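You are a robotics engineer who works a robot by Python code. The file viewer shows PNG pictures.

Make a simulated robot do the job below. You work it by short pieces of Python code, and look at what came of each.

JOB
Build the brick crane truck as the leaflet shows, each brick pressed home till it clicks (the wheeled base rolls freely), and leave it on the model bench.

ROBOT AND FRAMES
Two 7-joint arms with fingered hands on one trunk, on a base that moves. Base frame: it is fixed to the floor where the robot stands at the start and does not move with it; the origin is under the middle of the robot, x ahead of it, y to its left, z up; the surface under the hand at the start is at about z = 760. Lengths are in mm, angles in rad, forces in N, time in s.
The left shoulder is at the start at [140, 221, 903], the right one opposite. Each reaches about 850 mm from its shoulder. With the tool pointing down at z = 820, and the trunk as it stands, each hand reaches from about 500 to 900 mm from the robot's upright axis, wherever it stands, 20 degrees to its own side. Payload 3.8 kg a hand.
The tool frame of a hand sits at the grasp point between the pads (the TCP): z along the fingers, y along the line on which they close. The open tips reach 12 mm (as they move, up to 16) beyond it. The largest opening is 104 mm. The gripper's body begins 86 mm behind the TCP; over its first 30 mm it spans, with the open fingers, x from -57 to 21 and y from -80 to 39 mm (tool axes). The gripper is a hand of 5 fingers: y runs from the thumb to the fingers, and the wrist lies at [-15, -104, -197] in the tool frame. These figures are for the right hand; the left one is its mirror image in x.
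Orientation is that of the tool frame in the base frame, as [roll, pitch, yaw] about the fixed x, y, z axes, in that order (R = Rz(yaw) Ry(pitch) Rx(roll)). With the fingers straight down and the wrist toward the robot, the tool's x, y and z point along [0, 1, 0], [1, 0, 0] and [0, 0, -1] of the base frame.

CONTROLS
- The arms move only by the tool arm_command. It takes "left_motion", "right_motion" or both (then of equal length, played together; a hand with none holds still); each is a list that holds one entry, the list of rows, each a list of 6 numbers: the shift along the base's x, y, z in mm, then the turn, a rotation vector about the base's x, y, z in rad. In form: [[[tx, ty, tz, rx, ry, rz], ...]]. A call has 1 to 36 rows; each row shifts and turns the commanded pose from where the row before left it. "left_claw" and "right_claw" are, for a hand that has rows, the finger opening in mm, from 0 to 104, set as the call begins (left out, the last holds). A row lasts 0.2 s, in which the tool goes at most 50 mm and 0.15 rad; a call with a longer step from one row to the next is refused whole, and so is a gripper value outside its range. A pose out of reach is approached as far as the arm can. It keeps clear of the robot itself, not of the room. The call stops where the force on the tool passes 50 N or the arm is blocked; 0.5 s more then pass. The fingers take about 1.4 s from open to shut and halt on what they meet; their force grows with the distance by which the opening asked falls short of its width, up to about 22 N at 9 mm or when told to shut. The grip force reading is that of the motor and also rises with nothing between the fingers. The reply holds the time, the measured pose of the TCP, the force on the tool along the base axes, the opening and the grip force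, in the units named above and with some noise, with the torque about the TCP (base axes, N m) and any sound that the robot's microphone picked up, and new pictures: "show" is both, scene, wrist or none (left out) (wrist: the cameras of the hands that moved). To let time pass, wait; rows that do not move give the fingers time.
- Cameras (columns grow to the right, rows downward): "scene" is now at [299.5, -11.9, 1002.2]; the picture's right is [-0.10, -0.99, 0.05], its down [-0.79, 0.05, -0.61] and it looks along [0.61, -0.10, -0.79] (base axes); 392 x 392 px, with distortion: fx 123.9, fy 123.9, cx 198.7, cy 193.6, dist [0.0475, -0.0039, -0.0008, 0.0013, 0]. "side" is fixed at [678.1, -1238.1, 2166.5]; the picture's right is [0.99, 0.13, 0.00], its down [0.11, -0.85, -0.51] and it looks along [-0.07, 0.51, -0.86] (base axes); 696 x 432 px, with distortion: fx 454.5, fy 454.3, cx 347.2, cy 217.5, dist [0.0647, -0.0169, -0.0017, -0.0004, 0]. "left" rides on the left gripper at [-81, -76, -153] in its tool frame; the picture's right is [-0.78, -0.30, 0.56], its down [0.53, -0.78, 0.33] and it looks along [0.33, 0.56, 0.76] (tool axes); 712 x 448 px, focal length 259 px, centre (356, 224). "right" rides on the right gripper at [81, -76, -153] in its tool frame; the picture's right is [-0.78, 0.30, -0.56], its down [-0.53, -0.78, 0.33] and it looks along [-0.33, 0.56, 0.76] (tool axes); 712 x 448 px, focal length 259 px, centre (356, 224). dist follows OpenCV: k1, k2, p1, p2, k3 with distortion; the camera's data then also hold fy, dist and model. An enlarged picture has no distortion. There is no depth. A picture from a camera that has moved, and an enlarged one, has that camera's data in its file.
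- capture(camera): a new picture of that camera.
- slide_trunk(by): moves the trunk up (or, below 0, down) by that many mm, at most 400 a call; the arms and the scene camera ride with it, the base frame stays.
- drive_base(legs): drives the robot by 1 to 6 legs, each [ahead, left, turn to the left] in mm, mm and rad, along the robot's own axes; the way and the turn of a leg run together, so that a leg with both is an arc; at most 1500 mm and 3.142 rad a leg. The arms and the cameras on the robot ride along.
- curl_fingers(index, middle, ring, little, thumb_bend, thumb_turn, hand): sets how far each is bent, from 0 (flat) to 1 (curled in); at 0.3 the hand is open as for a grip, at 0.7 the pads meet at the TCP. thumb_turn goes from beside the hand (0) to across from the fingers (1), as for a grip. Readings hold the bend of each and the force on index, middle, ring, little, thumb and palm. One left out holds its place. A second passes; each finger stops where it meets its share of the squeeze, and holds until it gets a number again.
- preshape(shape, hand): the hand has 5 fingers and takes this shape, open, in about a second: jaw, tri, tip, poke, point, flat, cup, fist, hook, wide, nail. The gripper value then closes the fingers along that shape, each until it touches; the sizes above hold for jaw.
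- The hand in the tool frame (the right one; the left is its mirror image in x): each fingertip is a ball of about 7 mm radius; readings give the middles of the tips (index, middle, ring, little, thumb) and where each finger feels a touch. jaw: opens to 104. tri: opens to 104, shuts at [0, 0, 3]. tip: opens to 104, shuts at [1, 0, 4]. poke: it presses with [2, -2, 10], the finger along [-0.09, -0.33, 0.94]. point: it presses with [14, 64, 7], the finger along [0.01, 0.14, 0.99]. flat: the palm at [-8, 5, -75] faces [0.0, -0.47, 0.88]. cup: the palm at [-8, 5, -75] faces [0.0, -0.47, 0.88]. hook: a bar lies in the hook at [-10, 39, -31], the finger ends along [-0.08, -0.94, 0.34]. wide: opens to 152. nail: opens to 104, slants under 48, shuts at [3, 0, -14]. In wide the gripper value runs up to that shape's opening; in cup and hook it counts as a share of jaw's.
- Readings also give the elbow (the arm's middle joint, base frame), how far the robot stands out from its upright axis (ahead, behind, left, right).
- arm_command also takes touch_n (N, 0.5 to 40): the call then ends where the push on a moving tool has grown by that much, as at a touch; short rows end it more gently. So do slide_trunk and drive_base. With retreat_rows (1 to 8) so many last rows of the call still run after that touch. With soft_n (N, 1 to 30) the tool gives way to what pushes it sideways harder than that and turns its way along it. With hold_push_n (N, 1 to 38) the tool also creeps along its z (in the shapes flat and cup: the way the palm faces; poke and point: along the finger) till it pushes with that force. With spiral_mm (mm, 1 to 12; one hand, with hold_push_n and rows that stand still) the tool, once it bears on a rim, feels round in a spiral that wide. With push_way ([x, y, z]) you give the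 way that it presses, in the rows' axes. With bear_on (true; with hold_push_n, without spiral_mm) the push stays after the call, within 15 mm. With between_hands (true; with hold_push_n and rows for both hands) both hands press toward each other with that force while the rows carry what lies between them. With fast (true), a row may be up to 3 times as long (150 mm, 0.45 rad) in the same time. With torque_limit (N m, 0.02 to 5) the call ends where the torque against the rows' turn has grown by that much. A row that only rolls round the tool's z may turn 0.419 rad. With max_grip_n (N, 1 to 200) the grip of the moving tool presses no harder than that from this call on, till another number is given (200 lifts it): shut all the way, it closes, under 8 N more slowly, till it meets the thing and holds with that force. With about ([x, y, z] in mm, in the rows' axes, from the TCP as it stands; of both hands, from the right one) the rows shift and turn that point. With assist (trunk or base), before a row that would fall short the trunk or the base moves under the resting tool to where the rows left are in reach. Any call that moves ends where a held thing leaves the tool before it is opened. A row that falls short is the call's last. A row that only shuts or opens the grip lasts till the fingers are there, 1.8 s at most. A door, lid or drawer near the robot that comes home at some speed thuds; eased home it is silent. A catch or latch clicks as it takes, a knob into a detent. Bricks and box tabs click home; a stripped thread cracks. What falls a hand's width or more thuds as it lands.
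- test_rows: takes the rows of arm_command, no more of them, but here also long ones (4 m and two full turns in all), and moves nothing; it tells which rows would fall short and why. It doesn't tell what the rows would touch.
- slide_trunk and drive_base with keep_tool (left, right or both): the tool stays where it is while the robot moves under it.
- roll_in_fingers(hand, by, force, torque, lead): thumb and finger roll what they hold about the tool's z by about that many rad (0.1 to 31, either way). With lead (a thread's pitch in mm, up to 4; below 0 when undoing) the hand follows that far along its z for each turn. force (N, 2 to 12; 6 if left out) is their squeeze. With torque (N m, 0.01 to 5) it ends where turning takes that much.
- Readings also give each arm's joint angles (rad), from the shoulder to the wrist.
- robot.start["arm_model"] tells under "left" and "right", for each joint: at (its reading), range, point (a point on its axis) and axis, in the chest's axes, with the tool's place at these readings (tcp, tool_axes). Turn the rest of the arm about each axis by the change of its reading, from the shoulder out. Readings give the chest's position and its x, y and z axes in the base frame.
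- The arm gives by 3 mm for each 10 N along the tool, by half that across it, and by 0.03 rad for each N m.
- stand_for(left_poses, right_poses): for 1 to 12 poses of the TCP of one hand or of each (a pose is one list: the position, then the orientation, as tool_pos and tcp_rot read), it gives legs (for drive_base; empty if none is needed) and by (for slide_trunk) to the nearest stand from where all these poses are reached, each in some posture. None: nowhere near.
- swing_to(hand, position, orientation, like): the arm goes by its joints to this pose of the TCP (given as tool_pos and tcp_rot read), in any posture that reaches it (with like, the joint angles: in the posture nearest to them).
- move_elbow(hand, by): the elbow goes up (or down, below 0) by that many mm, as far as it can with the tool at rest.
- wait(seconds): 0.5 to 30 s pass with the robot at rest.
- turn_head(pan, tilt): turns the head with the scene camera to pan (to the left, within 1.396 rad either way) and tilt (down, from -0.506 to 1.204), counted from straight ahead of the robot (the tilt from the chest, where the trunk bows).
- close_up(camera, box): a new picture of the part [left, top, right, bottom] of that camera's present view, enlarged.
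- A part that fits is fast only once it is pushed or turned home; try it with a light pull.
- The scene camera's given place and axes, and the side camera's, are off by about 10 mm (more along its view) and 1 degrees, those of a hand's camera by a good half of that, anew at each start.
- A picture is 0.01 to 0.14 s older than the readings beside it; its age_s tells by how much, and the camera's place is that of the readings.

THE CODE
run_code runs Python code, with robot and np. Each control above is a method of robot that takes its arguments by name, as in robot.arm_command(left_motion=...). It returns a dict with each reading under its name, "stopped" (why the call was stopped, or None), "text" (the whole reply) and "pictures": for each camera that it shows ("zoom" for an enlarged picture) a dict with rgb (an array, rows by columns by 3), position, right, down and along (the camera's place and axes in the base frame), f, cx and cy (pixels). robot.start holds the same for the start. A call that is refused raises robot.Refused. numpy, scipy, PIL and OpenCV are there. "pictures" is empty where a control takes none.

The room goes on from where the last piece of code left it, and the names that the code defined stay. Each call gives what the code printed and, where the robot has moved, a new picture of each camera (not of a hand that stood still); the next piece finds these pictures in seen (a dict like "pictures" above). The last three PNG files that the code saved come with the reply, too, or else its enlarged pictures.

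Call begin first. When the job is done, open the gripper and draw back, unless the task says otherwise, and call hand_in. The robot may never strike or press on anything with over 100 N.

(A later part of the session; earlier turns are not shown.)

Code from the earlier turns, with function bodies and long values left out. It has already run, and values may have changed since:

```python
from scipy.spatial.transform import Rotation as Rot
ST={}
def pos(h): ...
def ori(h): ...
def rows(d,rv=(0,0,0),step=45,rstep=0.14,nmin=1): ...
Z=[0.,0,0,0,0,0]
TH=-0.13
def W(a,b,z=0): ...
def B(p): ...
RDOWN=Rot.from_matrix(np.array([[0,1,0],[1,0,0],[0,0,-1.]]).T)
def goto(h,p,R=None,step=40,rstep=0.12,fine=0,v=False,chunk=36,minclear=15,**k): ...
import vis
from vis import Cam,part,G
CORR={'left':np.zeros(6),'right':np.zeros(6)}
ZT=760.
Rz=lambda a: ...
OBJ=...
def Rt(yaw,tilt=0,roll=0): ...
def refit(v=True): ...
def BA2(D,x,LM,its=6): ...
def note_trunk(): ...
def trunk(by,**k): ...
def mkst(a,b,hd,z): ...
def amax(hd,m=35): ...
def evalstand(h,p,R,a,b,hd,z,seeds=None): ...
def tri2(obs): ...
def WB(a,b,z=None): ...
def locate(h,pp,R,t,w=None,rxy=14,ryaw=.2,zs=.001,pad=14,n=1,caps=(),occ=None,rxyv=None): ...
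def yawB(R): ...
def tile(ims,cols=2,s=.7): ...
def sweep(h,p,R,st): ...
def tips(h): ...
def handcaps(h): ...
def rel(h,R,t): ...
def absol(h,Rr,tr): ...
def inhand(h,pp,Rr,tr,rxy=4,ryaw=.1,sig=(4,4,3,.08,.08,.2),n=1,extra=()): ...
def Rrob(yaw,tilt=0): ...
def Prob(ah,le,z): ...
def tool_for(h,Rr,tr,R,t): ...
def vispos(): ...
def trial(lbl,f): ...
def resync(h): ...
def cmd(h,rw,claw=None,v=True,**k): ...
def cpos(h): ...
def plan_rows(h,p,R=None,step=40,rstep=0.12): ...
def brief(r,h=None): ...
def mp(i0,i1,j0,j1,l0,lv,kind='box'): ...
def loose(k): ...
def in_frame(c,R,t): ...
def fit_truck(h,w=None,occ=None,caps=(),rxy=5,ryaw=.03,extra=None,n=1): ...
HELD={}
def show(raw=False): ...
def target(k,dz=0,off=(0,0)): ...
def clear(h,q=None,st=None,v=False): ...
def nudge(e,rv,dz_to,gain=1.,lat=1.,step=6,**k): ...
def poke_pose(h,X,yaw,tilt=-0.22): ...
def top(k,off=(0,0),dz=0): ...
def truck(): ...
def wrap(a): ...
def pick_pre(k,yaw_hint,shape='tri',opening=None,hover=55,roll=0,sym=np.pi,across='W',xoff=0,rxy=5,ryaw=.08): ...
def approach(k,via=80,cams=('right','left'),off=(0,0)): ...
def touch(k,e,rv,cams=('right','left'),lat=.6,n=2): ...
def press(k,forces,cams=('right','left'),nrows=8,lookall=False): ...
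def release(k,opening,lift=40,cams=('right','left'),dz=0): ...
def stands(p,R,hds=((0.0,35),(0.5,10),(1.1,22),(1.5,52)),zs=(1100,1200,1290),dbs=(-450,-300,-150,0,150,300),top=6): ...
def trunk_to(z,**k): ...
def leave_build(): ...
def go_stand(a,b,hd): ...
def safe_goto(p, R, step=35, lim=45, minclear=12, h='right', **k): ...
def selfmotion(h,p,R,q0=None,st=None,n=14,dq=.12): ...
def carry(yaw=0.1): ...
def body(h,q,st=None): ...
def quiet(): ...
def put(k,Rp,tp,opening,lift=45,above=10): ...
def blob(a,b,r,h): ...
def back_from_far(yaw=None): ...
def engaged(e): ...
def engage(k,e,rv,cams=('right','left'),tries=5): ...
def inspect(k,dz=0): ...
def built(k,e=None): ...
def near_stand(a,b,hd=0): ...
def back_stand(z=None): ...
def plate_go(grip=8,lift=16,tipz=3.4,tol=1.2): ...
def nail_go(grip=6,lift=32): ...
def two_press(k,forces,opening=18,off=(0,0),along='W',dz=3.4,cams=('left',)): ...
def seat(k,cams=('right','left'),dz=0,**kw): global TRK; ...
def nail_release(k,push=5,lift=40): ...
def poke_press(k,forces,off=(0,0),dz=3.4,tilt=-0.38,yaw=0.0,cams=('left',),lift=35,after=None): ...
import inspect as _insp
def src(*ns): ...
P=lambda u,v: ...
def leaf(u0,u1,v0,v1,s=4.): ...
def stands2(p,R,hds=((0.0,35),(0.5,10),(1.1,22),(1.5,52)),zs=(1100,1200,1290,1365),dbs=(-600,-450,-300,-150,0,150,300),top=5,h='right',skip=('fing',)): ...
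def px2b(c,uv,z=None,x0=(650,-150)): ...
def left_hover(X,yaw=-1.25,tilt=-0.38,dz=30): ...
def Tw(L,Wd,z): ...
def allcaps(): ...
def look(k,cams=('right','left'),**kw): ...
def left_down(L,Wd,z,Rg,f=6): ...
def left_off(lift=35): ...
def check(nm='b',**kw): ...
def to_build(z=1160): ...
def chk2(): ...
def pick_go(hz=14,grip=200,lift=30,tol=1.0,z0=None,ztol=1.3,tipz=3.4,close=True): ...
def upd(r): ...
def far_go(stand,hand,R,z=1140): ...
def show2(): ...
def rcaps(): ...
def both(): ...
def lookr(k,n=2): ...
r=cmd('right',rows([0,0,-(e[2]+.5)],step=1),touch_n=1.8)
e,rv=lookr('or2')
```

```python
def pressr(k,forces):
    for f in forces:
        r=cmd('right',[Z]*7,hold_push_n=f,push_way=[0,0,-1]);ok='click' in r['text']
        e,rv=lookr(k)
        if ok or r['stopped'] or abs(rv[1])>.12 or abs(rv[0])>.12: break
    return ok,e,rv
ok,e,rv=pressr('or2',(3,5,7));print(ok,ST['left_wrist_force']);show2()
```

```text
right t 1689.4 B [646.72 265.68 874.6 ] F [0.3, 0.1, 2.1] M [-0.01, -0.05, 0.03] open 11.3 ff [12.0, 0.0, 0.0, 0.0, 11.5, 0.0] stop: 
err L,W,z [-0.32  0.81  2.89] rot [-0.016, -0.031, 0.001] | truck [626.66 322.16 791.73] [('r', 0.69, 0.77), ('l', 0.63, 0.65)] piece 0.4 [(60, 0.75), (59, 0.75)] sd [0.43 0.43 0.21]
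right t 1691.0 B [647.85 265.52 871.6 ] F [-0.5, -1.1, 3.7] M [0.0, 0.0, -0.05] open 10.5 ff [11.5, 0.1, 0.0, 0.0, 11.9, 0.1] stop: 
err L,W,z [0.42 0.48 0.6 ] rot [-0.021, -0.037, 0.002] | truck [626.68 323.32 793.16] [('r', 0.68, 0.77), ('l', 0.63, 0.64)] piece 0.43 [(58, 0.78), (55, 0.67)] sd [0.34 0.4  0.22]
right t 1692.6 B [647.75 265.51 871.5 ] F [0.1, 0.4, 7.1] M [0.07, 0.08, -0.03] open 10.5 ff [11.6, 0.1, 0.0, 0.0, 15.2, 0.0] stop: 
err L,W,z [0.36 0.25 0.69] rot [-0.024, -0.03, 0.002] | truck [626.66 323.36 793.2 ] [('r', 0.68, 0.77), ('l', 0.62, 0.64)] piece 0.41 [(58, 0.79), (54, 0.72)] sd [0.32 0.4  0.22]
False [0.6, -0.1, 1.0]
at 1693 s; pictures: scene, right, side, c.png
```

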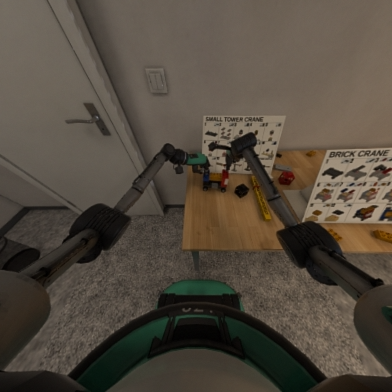

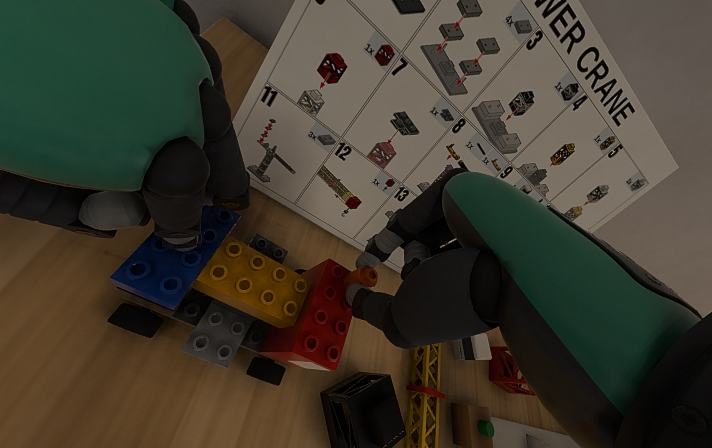

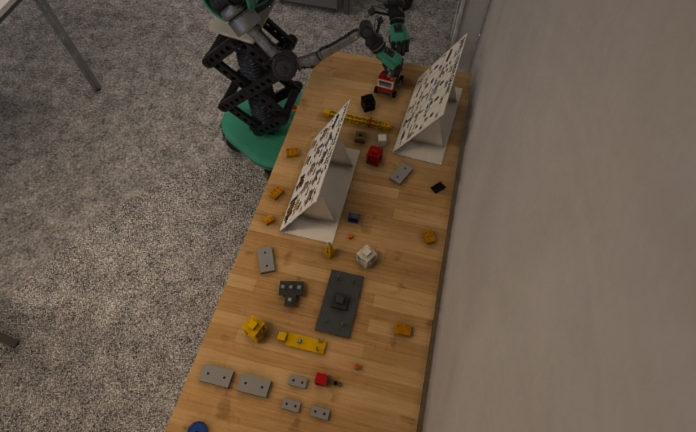

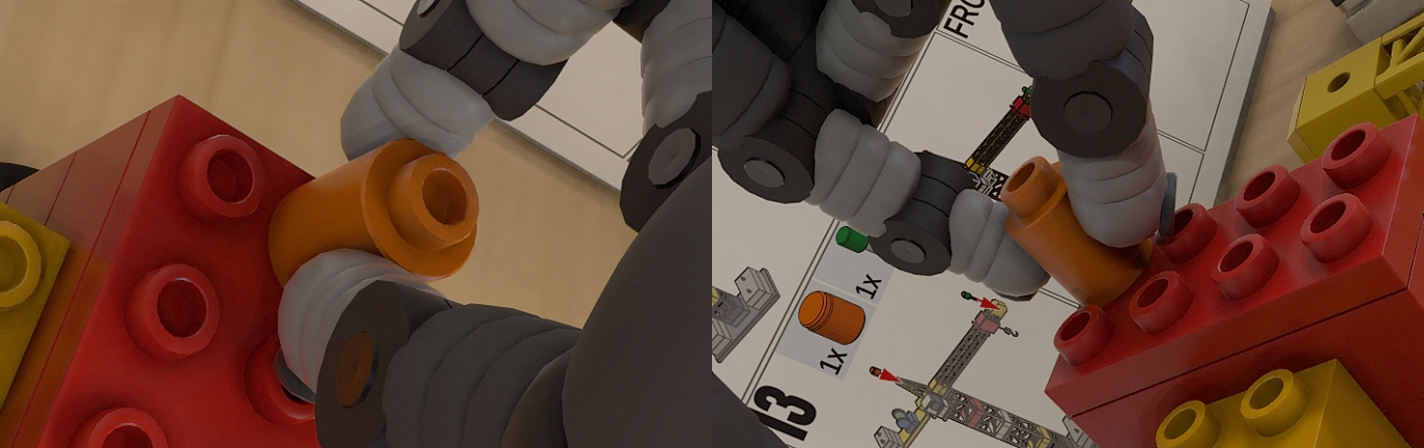

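```python
cmd('right',[Z]*5,hold_push_n=1,push_way=[0,0,-1],v=False)
cmd('right',[Z],claw=17,v=False);cmd('right',[Z],claw=26,v=False)
r=cmd('right',rows([0,0,40],step=6)+[Z]*2)
r=cmd('left',[Z]*6,hold_push_n=5,push_way=[0,0,-1],bear_on=True)
e,rv=seat('or2',dz=.6,rxy=7,caps=rcaps(),n=2);show();show2()
```

```text
right t 1698.2 B [646.98 266.72 912.9 ] F [0.3, 0.6, 0.0] M [0.02, 0.0, 0.01] open 24.8 ff [0.1, 0.0, 0.1, 0.1, 0.0, 0.1] stop: 
left t 1699.6 B [632.77 376.2  850.3 ] F [-1.5, 0.3, 4.9] M [-0.1, -0.01, -0.02] open 0.0 ff [4.9, 0.0, 0.1, 0.0, 0.1, 0.0] stop: 
err L,W,z [0.11 0.2  0.5 ] rot [-0.007, -0.024, 0.001] | truck [626.53 322.43 792.03] [('r', 0.72, 0.78), ('l', 0.67, 0.65)] piece 0.62 [(71, 0.89), (62, 0.76)] sd [0.31 0.28 0.18]
at 1700 s; pictures: scene, right, side, a.png, b.png, c.png
```

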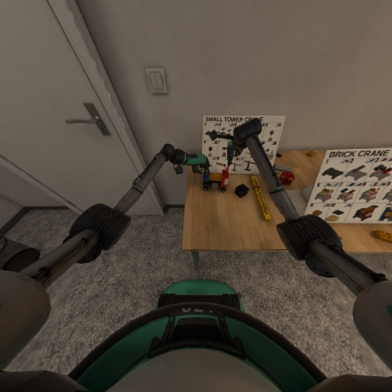

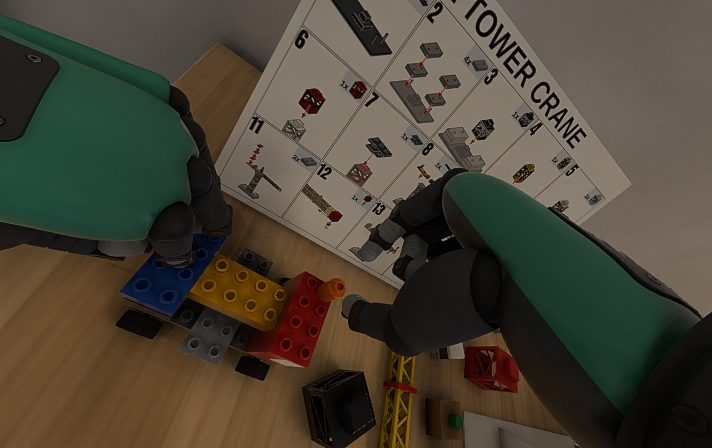

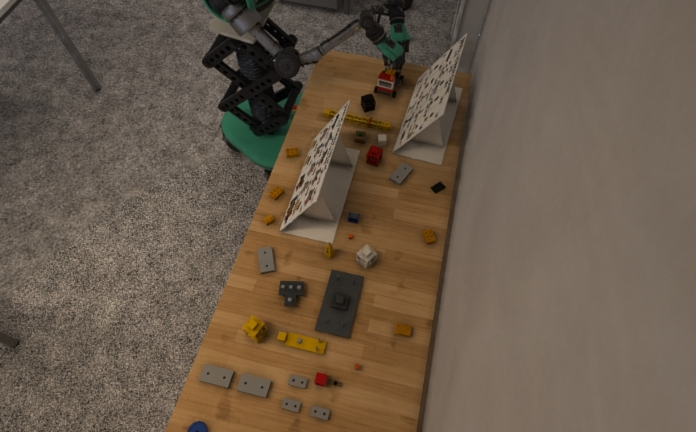

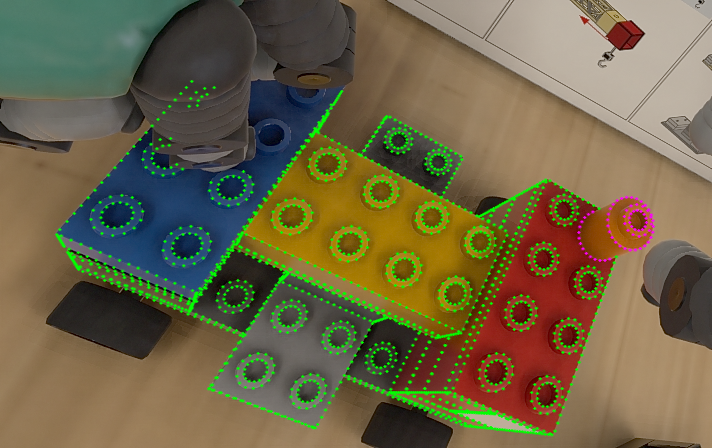

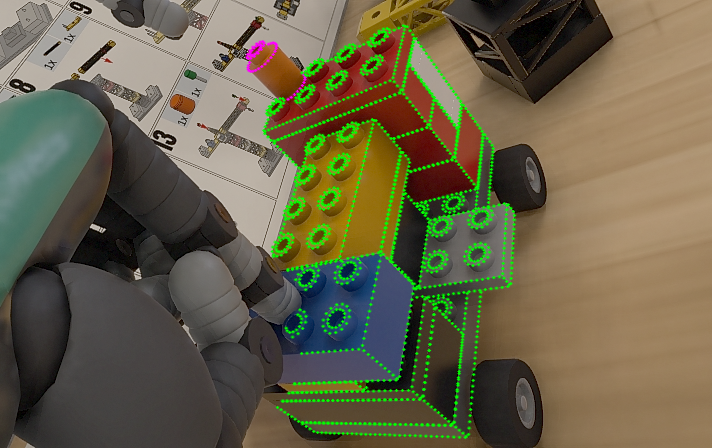

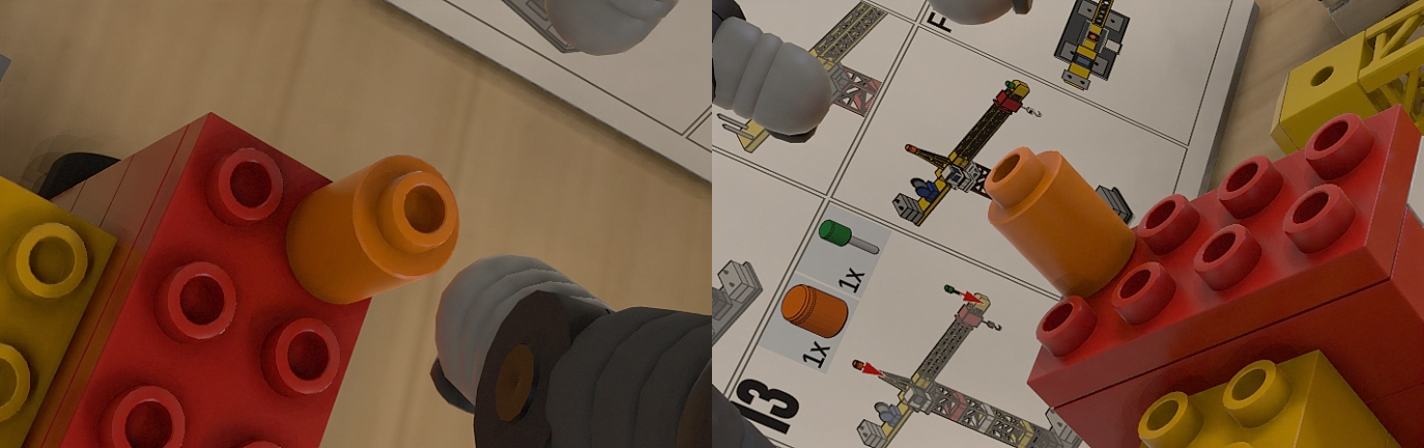

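```python
cmd('left',[[0,0,-0.5,0,0,0],Z,Z])
def repinch(k,hz,ref=(1.0,-0.5,3.3),dz=.5):
    Rg=ori('right');Rg=Rt(yawB(Rg*RDOWN.inv()))
    e,rv=seat(k,dz=dz,rxy=7,caps=rcaps())
    X=HELD['last'][1]+[0,0,hz];p=X-Rg.apply(ref)
    goto('right',p+[0,0,14],Rg,step=15)
    r=cmd('right',plan_rows('right',p,Rg,step=3)+[Z,Z],touch_n=2.5,v=False)
    if r['stopped']: brief(r,'right');raise RuntimeError('touched')
    for i in range(5):
        e,rv=seat(k,dz=dz,rxy=7,caps=rcaps(),v=False)
        d=ori('right').inv().apply(HELD['last'][1]+[0,0,hz]-pos('right'))-ref;print('off',d,e)
        if abs(d[0])<.9 and abs(d[1])<1.3 and abs(d[2])<1. or i==4: break
        cmd('right',[list(map(float,np.r_[ori('right').apply(d)*.6,0,0,0])),Z,Z],v=False)
    HELD['R'],HELD['t']=rel('right',*HELD['last'])
repinch('or2',15.5)
print(ST['right_fingertips']);show2()
```

```text
left t 1700.5 B [632.47 376.16 850.2 ] F [-0.5, 0.1, 5.1] M [-0.03, 0.06, -0.01] open 0.0 ff [5.7, 0.0, 0.1, 0.1, 0.1, 0.0] stop: 
err L,W,z [0.11 0.23 0.59] rot [-0.004, -0.025, 0.0] | truck [626.4  321.78 792.23] [('r', 0.72, 0.76), ('l', 0.68, 0.65)] piece 0.61 [(71, 0.87), (62, 0.76)] sd [0.3  0.26 0.18]
off [-0.96  0.17  0.82] [0.03 0.13 0.54]
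off [ 2.84 -1.38  1.3 ] [0.27 0.34 0.5 ]
off [ 0.46  0.21 -0.39] [0.14 0.2  0.62]
[[1.4, 21.0, 5.2], [-9.0, -3.6, -48.9], [-24.5, -7.0, -55.0], [-35.9, -8.9, -61.9], [-0.3, -20.7, 2.6]]
at 1705 s; pictures: scene, right, side, c.png
```

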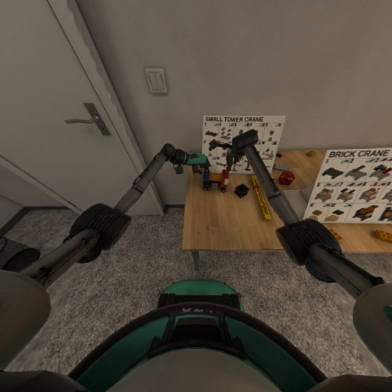

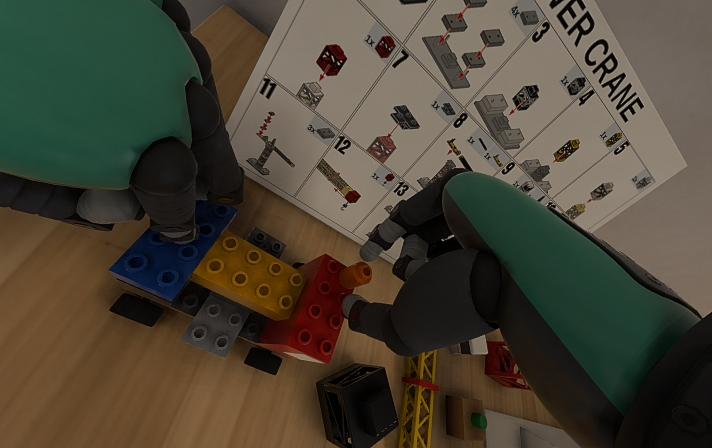

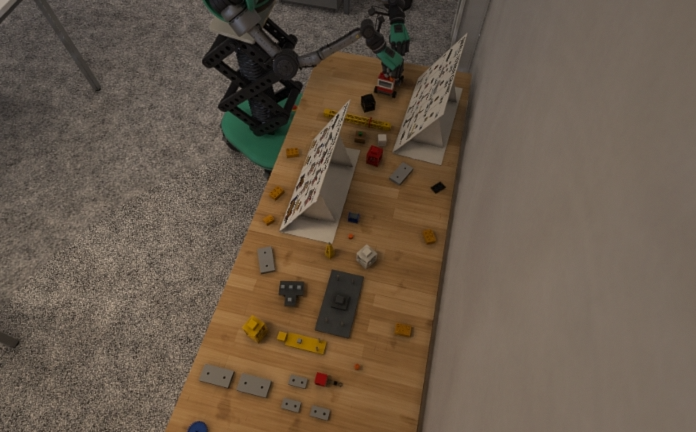

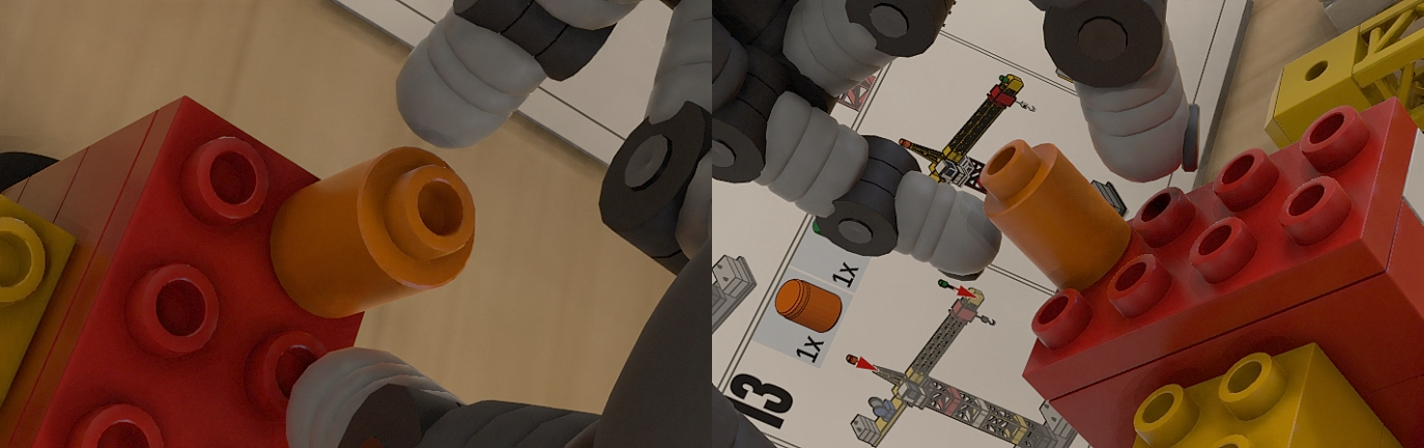

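```python
r=cmd('right',[Z],claw=0,max_grip_n=14,v=False);r=cmd('right',[Z]*2)
e,rv=lookr('or2')
ok,e,rv=pressr('or2',(4,7,10));print(ok,ST['left_wrist_force']);show2()
```

```text
right t 1707.6 B [644.22 263.13 874.7 ] F [0.6, -0.4, -1.3] M [-0.05, 0.0, 0.0] open 11.6 ff [13.4, 0.0, 0.1, 0.0, 13.2, 0.1] stop: 
err L,W,z [0.24 0.23 0.67] rot [-0.007, -0.025, 0.006] | truck [626.32 322.86 791.87] [('r', 0.67, 0.77), ('l', 0.64, 0.64)] piece 0.41 [(62, 0.84), (55, 0.65)] sd [0.31 0.31 0.21]
   ## SOUND 1709.2 heard: click
right t 1709.2 B [643.15 262.09 874.1 ] F [0.6, -1.1, 3.9] M [-0.01, -0.03, 0.01] open 12.2 ff [13.8, 0.0, 0.0, 0.1, 13.4, 0.1] stop: 
   > heard: click
err L,W,z [0.15 0.1  0.67] rot [-0.002, -0.02, 0.008] | truck [627.21 323.13 792.78] [('r', 0.71, 0.77), ('l', 0.65, 0.67)] piece 0.42 [(65, 0.75), (62, 0.6)] sd [0.32 0.33 0.22]
True [-0.9, 0.6, 5.6]
at 1709 s; pictures: scene, right, side, c.png
```

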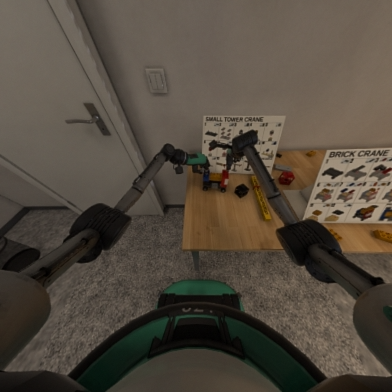

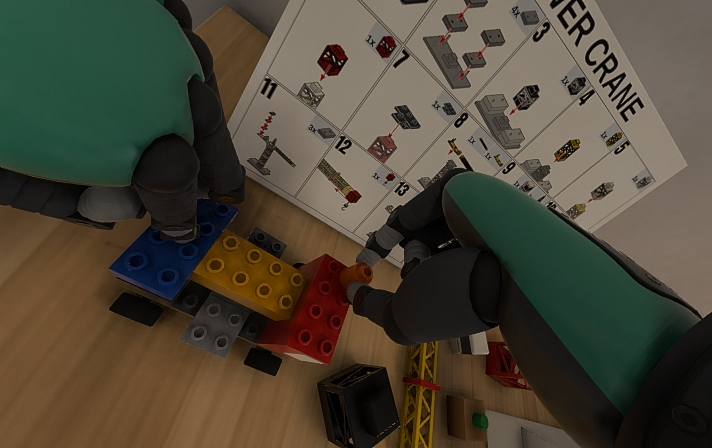

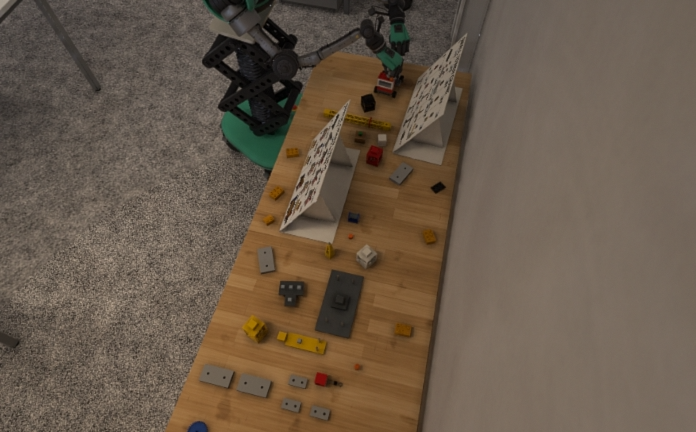

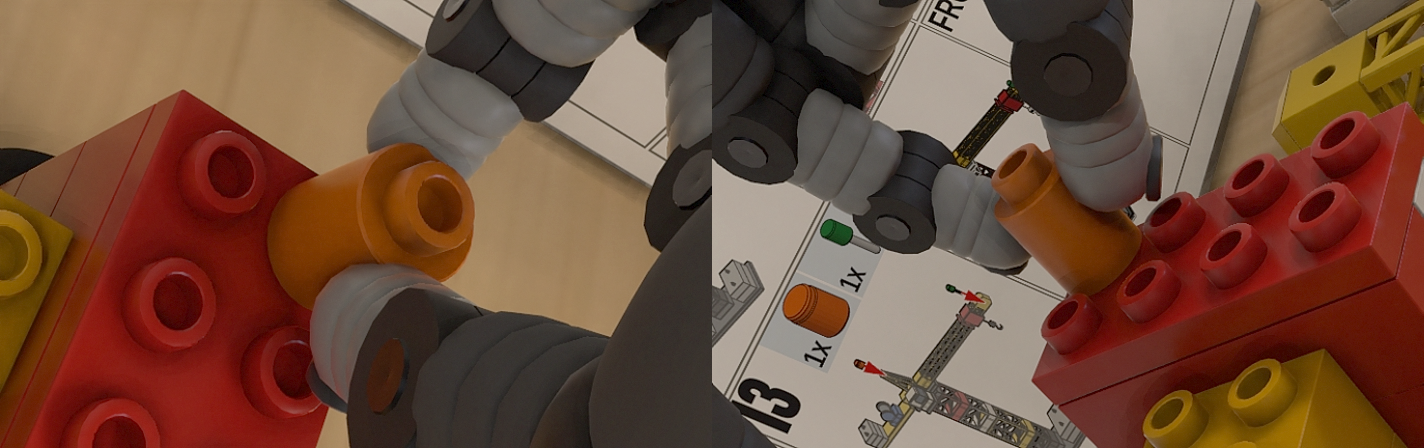

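```python
def release_r(k,lift=40):
    cmd('right',[Z]*5,hold_push_n=1,push_way=[0,0,-1],v=False)
    cmd('right',[Z],claw=16,v=False);cmd('right',[Z],claw=23,v=False)
    r=cmd('right',rows([0,0,lift],step=6)+[Z]*2)
    return seat(k,dz=.5,rxy=7,caps=rcaps(),n=2)
e,rv=release_r('or2');built('or2',e)
left_off()
cmd('right',[Z],claw=34,max_grip_n=200,v=False)
leave_build()
far_go((18,-830,1.1),(770,-835),Rt(0.8),z=1170)
safe_goto(W(775,-840,870),Rt(0.8),lim=45)
pp,R,t=OBJ['or1'];OBJ['or1']=(pp,Rz(TH+0.8-np.pi/2),t)
pick_pre('or1',0.8,'tip',opening=32,hover=40,sym=0)
```

```text
right t 1714.6 B [643.27 263.51 913.  ] F [-0.3, 0.5, -0.8] M [0.01, -0.02, 0.0] open 21.6 ff [0.1, 0.0, 0.0, 0.0, 0.0, 0.0] stop: 
err L,W,z [0.18 0.2  0.27] rot [0.01, -0.01, 0.002] | truck [627.75 323.69 791.92] [('r', 0.72, 0.77), ('l', 0.66, 0.66)] piece 0.66 [(69, 0.83), (60, 0.75)] sd [0.3  0.29 0.18]
trunk 1368.6 stop: None clear 504 274
travel [ 485.63  238.87 1147.6 ] [0.497, 0.419, -0.309, 2.04, 0.405, -1.724, 0.386] [ 164.31   79.27 1142.5 ] [  66.11  881.31 1222.8 ]
drive -> [-58.78 408.73  -0.  ] stop: None []
drive -> [ -59.62 -829.13    1.09] stop: None []
drive -> [  22.08 -828.43    1.1 ] stop: None []
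right at [ 770.95 -836.52 1150.  ] {'upper': 342, 'elbow': 317, 'fore': 228, 'wrist': 210, 'palm': 164, 'cam': 282, 'fing': 142} [-0.023, 0.836, 0.904, 1.541, 0.85, -1.545, -0.347]
None [-0.569, 1.072, 0.988, 1.539, 1.222, -1.246, -0.168] [  438.05 -1084.26  1257.7 ] 142
trunk 1168.2 stop: None clear 473 128
[ 769.31 -834.82  955.4 ] {'upper': 153, 'elbow': 128, 'fore': 154, 'wrist': 212, 'palm': 165, 'cam': 245, 'fing': 143} [-0.169, 0.876, 1.045, 1.618, 1.016, -1.501, -0.298]
right at [ 774.35 -840.91  869.3 ] {'upper': 127, 'elbow': 102, 'fore': 126, 'wrist': 176, 'palm': 159, 'cam': 160, 'fing': 137} [-0.178, 0.761, 0.963, 1.543, 0.974, -1.333, -0.4]
right at [ 776.57 -837.9   817.7 ] err 3.03 0.0006 clear 90 q [-0.162, 0.712, 0.901, 1.466, 0.956, -1.227, -0.461]
or1 [ 776.43 -840.4   760.83] yaw 0.8 0.72 [(71, 0.9)] {'upper': 115, 'elbow': 90, 'fore': 103, 'wrist': 126, 'palm': 156, 'cam': 109, 'fing': 135}
at 1759 s; pictures: scene, right, left, side, a.png
```

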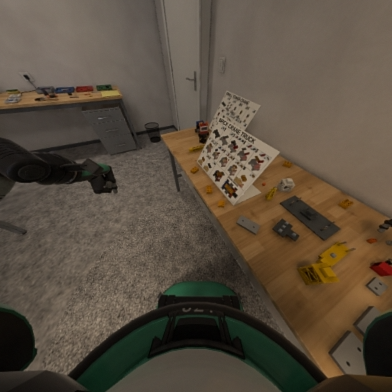

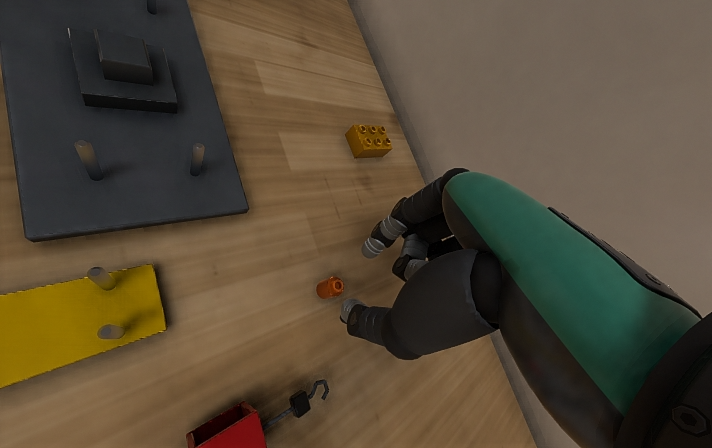

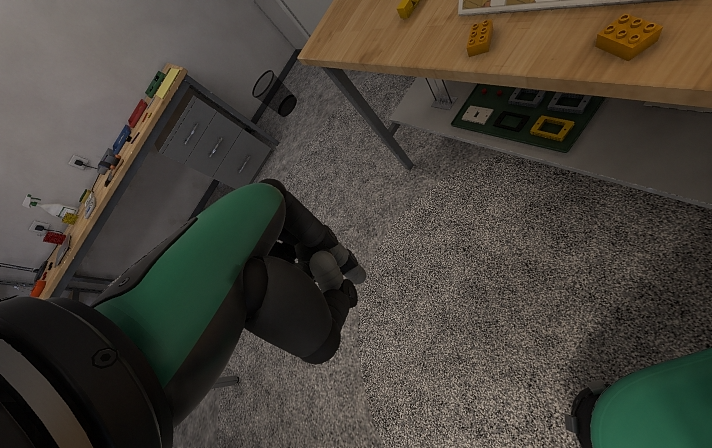

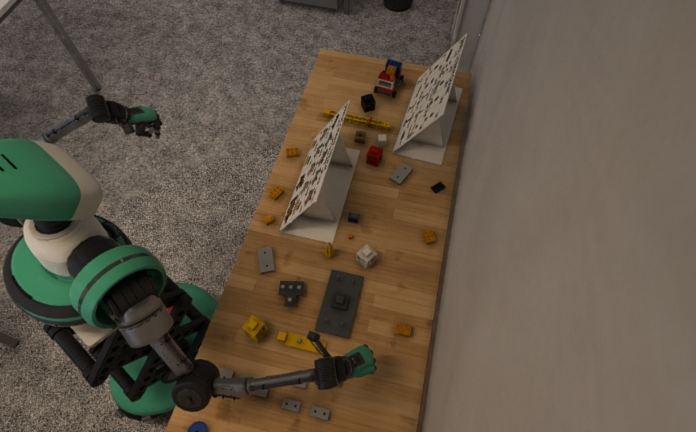

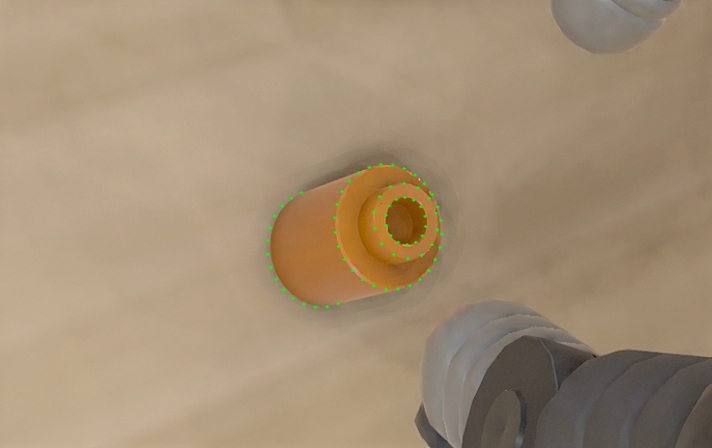

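```python
HELD['xoff']=0.8
pick_go(hz=15,grip=13,lift=30,tol=.9,tipz=3.4,ztol=1.0)
print(ST['right_fingertips'])
```

```text
at grasp: off [-0.08  0.2   0.21] [(67, 0.82)] 70
right t 1763.7 B [ 777.13 -841.36  779.6 ] F [0.2, 0.5, -0.8] M [0.0, -0.02, 0.0] open 9.5 ff [11.8, 0.0, 0.1, 0.0, 11.6, 0.0] stop: 
inhand sc 0.47 [(53, 0.87)] t_rel [ 4.16 -3.43 18.86] tilt(world) [-0.    0.02] yaw -0.775 sd [1.13 0.35 1.85 0.02 0.02 0.2 ]
[[0.6, 10.0, 4.3], [-8.2, -3.3, -57.7], [-24.9, -4.9, -65.0], [-35.7, -5.3, -70.8], [-0.5, -13.5, 1.2]]
at 1765 s; pictures: scene, right, side, b.png
```

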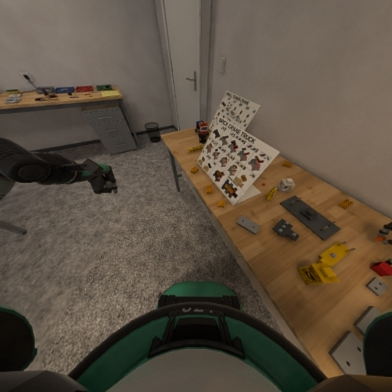

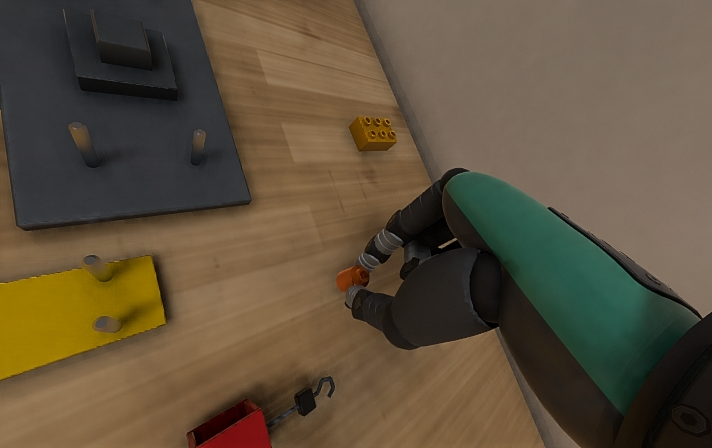

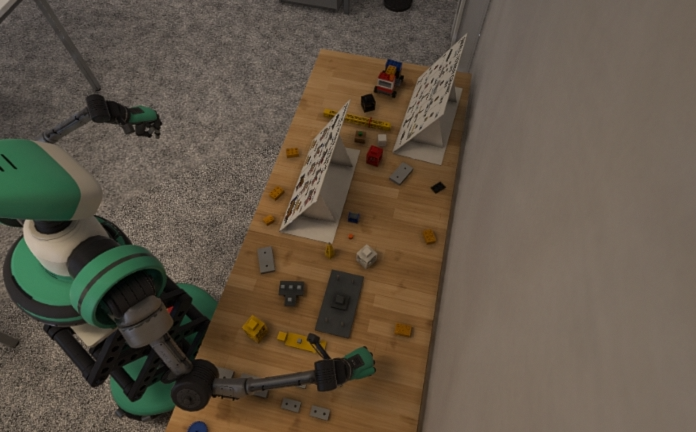

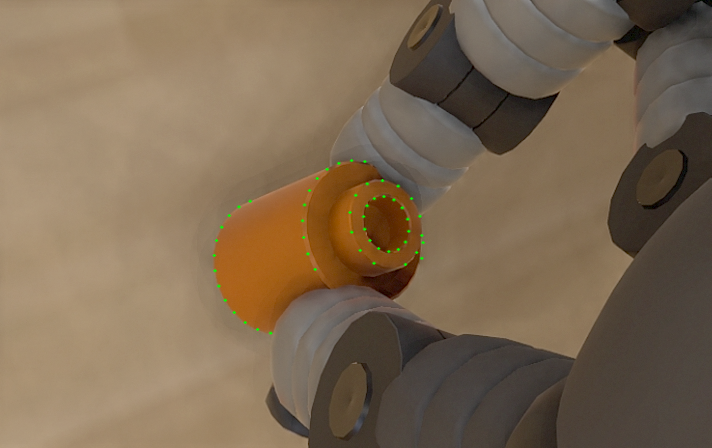

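```python
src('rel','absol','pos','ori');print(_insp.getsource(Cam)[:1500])
for i in range(3):
    r=robot.capture(camera='right');p=r['pictures']['right']
    if 'right_tool_pos' in r:
        Rt_=Rot.from_euler('xyz',r['right_tcp_rot']);print(r['right_tool_pos'],Rt_.inv().apply(np.array(p['position'])-r['right_tool_pos']).round(2),Rt_.inv().apply(p['along']).round(4),Rt_.inv().apply(p['right']).round(4))
    else:
        print(list(r.keys()),p['position'],ori('right').inv().apply(np.array(p['position'])-pos('right')).round(2),ori('right').inv().apply(p['along']).round(4))
for i in range(2):
    cmd('right',[Z]*2,v=False);check();print(ST['right_fingertips'][0],ST['right_fingertips'][4],ST['right_opening'])
```

```text
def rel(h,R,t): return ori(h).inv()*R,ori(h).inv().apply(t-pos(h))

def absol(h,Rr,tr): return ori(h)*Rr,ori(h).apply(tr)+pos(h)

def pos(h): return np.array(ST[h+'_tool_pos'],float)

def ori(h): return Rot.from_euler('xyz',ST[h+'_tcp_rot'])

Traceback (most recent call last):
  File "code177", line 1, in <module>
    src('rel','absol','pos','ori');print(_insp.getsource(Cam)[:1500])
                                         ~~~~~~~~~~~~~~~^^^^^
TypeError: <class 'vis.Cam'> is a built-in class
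at 1765 s; pictures: none, as the robot has not moved
```

```python
for i in range(3):
    r=robot.capture(camera='right');p=r['pictures']['right']
    if 'right_tool_pos' in r:
        Rt_=Rot.from_euler('xyz',r['right_tcp_rot']);print(r['right_tool_pos'],Rt_.inv().apply(np.array(p['position'])-r['right_tool_pos']).round(2),Rt_.inv().apply(p['along']).round(4),Rt_.inv().apply(p['right']).round(4))
    else:
        print(list(r.keys()),p['position'],ori('right').inv().apply(np.array(p['position'])-pos('right')).round(2),ori('right').inv().apply(p['along']).round(4))
for i in range(2):
    cmd('right',[Z]*2,v=False);check();print(ST['right_fingertips'][0],ST['right_fingertips'][4],ST['right_opening'])
```

```text
['stopped', 'text', 'taken', 'pictures'] [ 549.5 -917.9  961.7] [  82.96  -77.78 -152.62] [-0.34  0.56  0.76]
['stopped', 'text', 'taken', 'pictures'] [ 549.5 -917.9  961.7] [  82.96  -77.78 -152.62] [-0.34  0.56  0.76]
['stopped', 'text', 'taken', 'pictures'] [ 549.5 -917.9  961.7] [  82.96  -77.78 -152.62] [-0.34  0.56  0.76]
inhand sc 0.52 [(52, 0.87)] t_rel [ 4.1  -3.51 19.1 ] tilt(world) [-0.    0.02] yaw -0.783 sd [1.17 0.36 1.93 0.02 0.02 0.2 ]
[0.6, 10.0, 4.3] [-0.5, -13.5, 1.2] 9.5
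inhand sc 0.52 [(53, 0.81)] t_rel [ 4.   -3.45 19.24] tilt(world) [-0.    0.02] yaw -0.785 sd [1.17 0.36 1.93 0.02 0.02 0.2 ]
[0.6, 10.0, 4.3] [-0.5, -13.5, 1.2] 9.5
at 1766 s; pictures: scene, side, b.png
```

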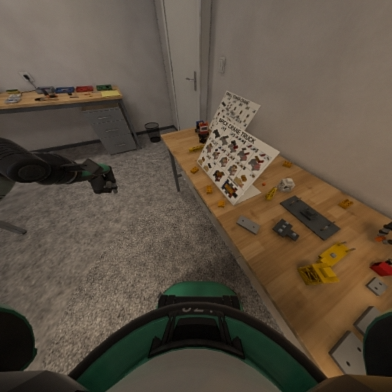

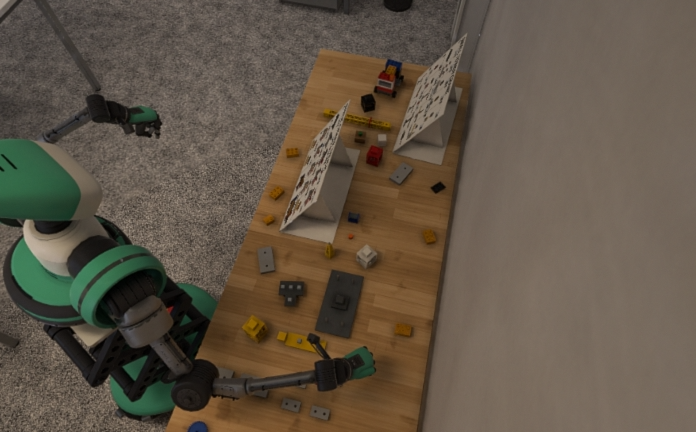

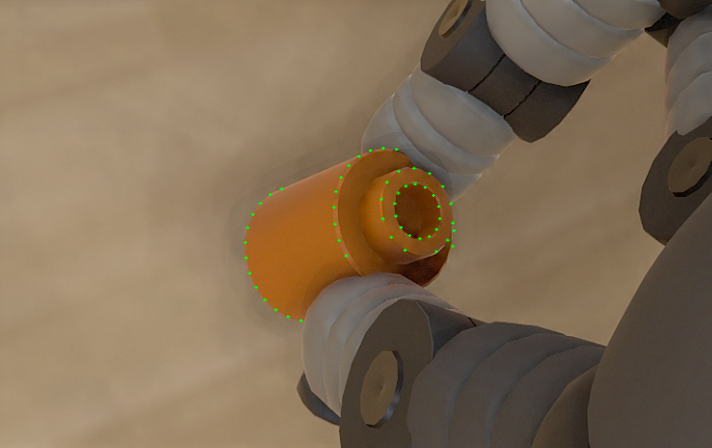

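```python
MS=[]
def msample():
    p=robot.capture(camera='right')['pictures']['right']
    Rc=Rot.from_matrix(np.array([p['right'],p['down'],p['along']]).T)
    MS.append((ori('right').inv().apply(np.array(p['position'])-pos('right')),ori('right').inv()*Rc))
for i in range(12):
    cmd('right',[[0,0,3.*(1 if i%2==0 else -1),0,0,0],Z],v=False);msample()
P=np.array([m[0] for m in MS]);Rm=Rot.concatenate([m[1] for m in MS]);R0=Rm.mean()
print(P.mean(0),P.std(0),((Rm*R0.inv()).as_rotvec().std(0)*1000),np.round(R0.as_matrix().T*1000))
print(CORR['right']);print(open(vis.__file__).read()[:1300] if hasattr(vis,'__file__') else '')
check()
```

```text
[  81.51  -77.6  -153.07] [0.85 0.73 1.11] [0.86 0.79 1.06] [[-775.  296. -559.]
 [-536. -777.  332.]
 [-336.  556.  760.]]
[-4.56  0.68 10.48  0.01 -0.    0.  ]

import numpy as np, cv2
from scipy.spatial.transform import Rotation as Rot
from scipy.optimize import least_squares
from scipy import ndimage as ndi
G=dict(P=16.0,PL=6.4,ro=4.8,ri=2.9,hs=3.4,gap=0.1)
class Cam:
    def __init__(s,p,corr=None):
        s.rgb=p['rgb'];R=np.array([p['right'],p['down'],p['along']],float);u,_,vt=np.linalg.svd(R)
        s.R0=u@vt;s.o0=np.array(p['position'],float);s.f=float(p['f']);s.c=np.array([p['cx']-.5,p['cy']-.5]);s.set(corr);s._L=None
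    def set(s,corr):
        if corr is None: corr=np.zeros(6)
        s.o=s.o0+s.R0.T@corr[:3];s.R=Rot.from_rotvec(corr[3:6]).as_matrix().T@s.R0;return s
    def proj(s,X):
        c=(np.asarray(X,float)-s.o)@s.R.T
        return c[...,:2]/np.maximum(c[...,2:3],1e-3)*s.f+s.c
    def ray(s,uv):
        uv=np.atleast_2d(np.asarray(uv,float));v=np.c_[(uv-s.c)/s.f,np.ones(len(uv))]@s.R
        return v/np.linalg.norm(v,axis=1)[:,None]
    def onz(s,uv,z):
        v=s.ray(uv);return np.squeeze(s.o+v*((z-s.o[2])/v[:,2])[:,None])
    @property
    def L(s):
        if s._L is None: s._L=np.log(cv2.GaussianBlur(s.rgb.astype(np.float32),(0,0),0.9)+14)
        return s._L
    def samp(s,q):
        sh=q.shape[:-1];q=q.reshape(-1,2).astype(np.float32);n=len(q);m=(-n)%1000
        q=np.r_[q,np.zeros((m,2),np.float32)].resha
inhand sc 0.55 [(48, 0.85)] t_rel [ 2.25 -3.71 19.2 ] tilt(world) [-0.01  0.01] yaw -0.783 sd [1.22 0.37 2.   0.02 0.02 0.2 ]
at 1773 s; pictures: scene, side, b.png
```

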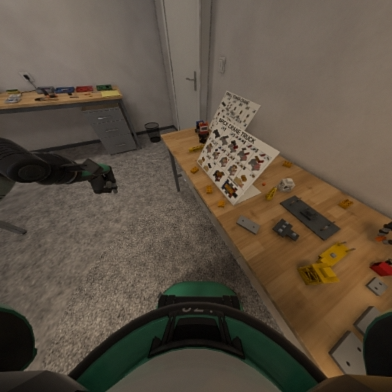

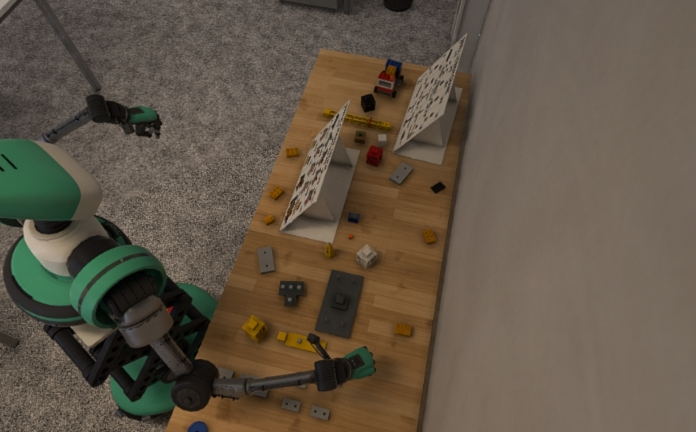

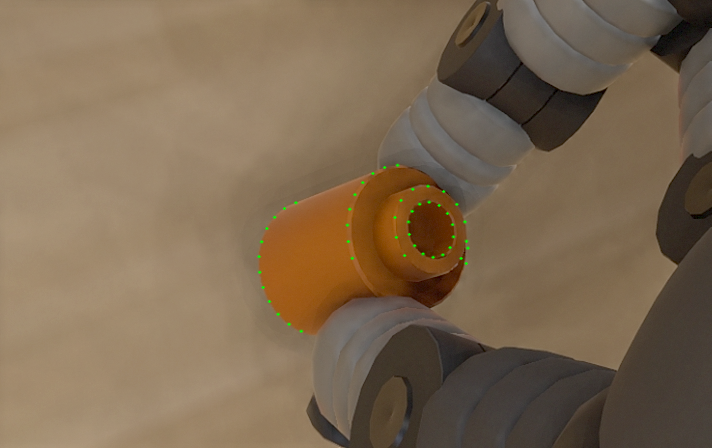

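```python
MOUNT=P.mean(0)
def _fix(h,p):
    if h!='right': return p
    p=dict(p);p['position']=pos('right')+ori('right').apply(MOUNT);return p
def wide(h): return Cam(_fix(h,robot.capture(camera=h)['pictures'][h]),CORR[h])
def shot(h,pts,w=None,pad=6,n=1):
    w=w or wide(h);q=w.proj(np.array(pts))
    b=[max(0,q[:,0].min()-pad),max(0,q[:,1].min()-pad),min(712,q[:,0].max()+pad),min(448,q[:,1].max()+pad)]
    if b[2]-b[0]<20 or b[3]-b[1]<20: return None
    cx,cy=(b[0]+b[2])/2,(b[1]+b[3])/2;hw=max((b[2]-b[0])/2,50);hh=max((b[3]-b[1])/2,36)
    b=[int(max(0,cx-hw)),int(max(0,cy-hh)),int(min(712,cx+hw)),int(min(448,cy+hh))]
    ps=[robot.close_up(camera=h,box=b)['pictures']['zoom'] for i in range(n)]
    p=dict(ps[0])
    if n>1:p['rgb']=np.mean([x['rgb'] for x in ps],0)
    return Cam(_fix(h,p),CORR[h])
check(sig=(3,3,1,.04,.04,.001))
Rp,tp=absol('right',HELD['R'],HELD['t'])
r=cmd('right',rows([0,0,-(tp[2]-ZT-6)],step=8),v=False)
r=cmd('right',rows([0,0,-11],step=1.2),touch_n=1.8)
cmd('right',[Z],claw=16,v=False);cmd('right',[Z],claw=30,v=False)
cmd('right',rows([0,0,25],step=6)+[Z]*2,v=False)
OBJ['or1']=(loose('or1'),Rz(TH+0.8-np.pi/2),np.r_[tp[:2],ZT])
pick_pre('or1',0.8,'tip',opening=32,hover=25,sym=0)
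HELD['xoff']=0.6
pick_go(hz=15,grip=13,lift=30,tol=.7,tipz=3.2,ztol=1.0)
print(ST['right_fingertips'])
```

```text
inhand sc 0.53 [(50, 0.88)] t_rel [ 2.47 -2.33 19.16] tilt(world) [-0.01  0.01] yaw -0.783 sd [0.66 0.35 0.91 0.02 0.02 0.  ]
right t 1776.0 B [ 776.39 -841.15  779.  ] F [-0.4, -0.5, 0.8] M [0.01, -0.03, -0.02] open 9.3 ff [6.2, 0.0, 0.0, 0.0, 5.6, 0.0] stop: stopped in row 10 (right hand): the force on the tool changed by as much as was asked; the commanded pose now lies on the row's line, as far along as the tool got
right at [ 772.21 -839.28  805.9 ] err 1.86 0.0021 clear 85 q [-0.168, 0.688, 0.894, 1.461, 0.951, -1.201, -0.476]
or1 [ 772.06 -838.79  760.83] yaw 0.8 0.67 [(71, 0.89)] {'upper': 110, 'elbow': 85, 'fore': 96, 'wrist': 112, 'palm': 160, 'cam': 95, 'fing': 139}
at grasp: off [-0.58 -0.9  -0.29] [(67, 0.87)] 69
right t 1785.9 B [ 774.5  -838.98  778.7 ] F [-0.4, 0.5, -0.1] M [-0.02, 0.02, 0.0] open 11.9 ff [11.5, 0.1, 0.1, 0.0, 11.6, 0.0] stop: 
inhand sc 0.46 [(48, 0.83)] t_rel [ 0.06 -0.36 17.99] tilt(world) [0.   0.01] yaw -0.773 sd [1.35 0.43 1.99 0.02 0.03 0.2 ]
[[0.7, 12.2, 4.1], [-7.5, -3.2, -58.6], [-25.1, -5.8, -64.7], [-37.0, -4.8, -70.7], [0.4, -13.6, 3.0]]
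at 1787 s; pictures: scene, right, side, a.png, b.png
```

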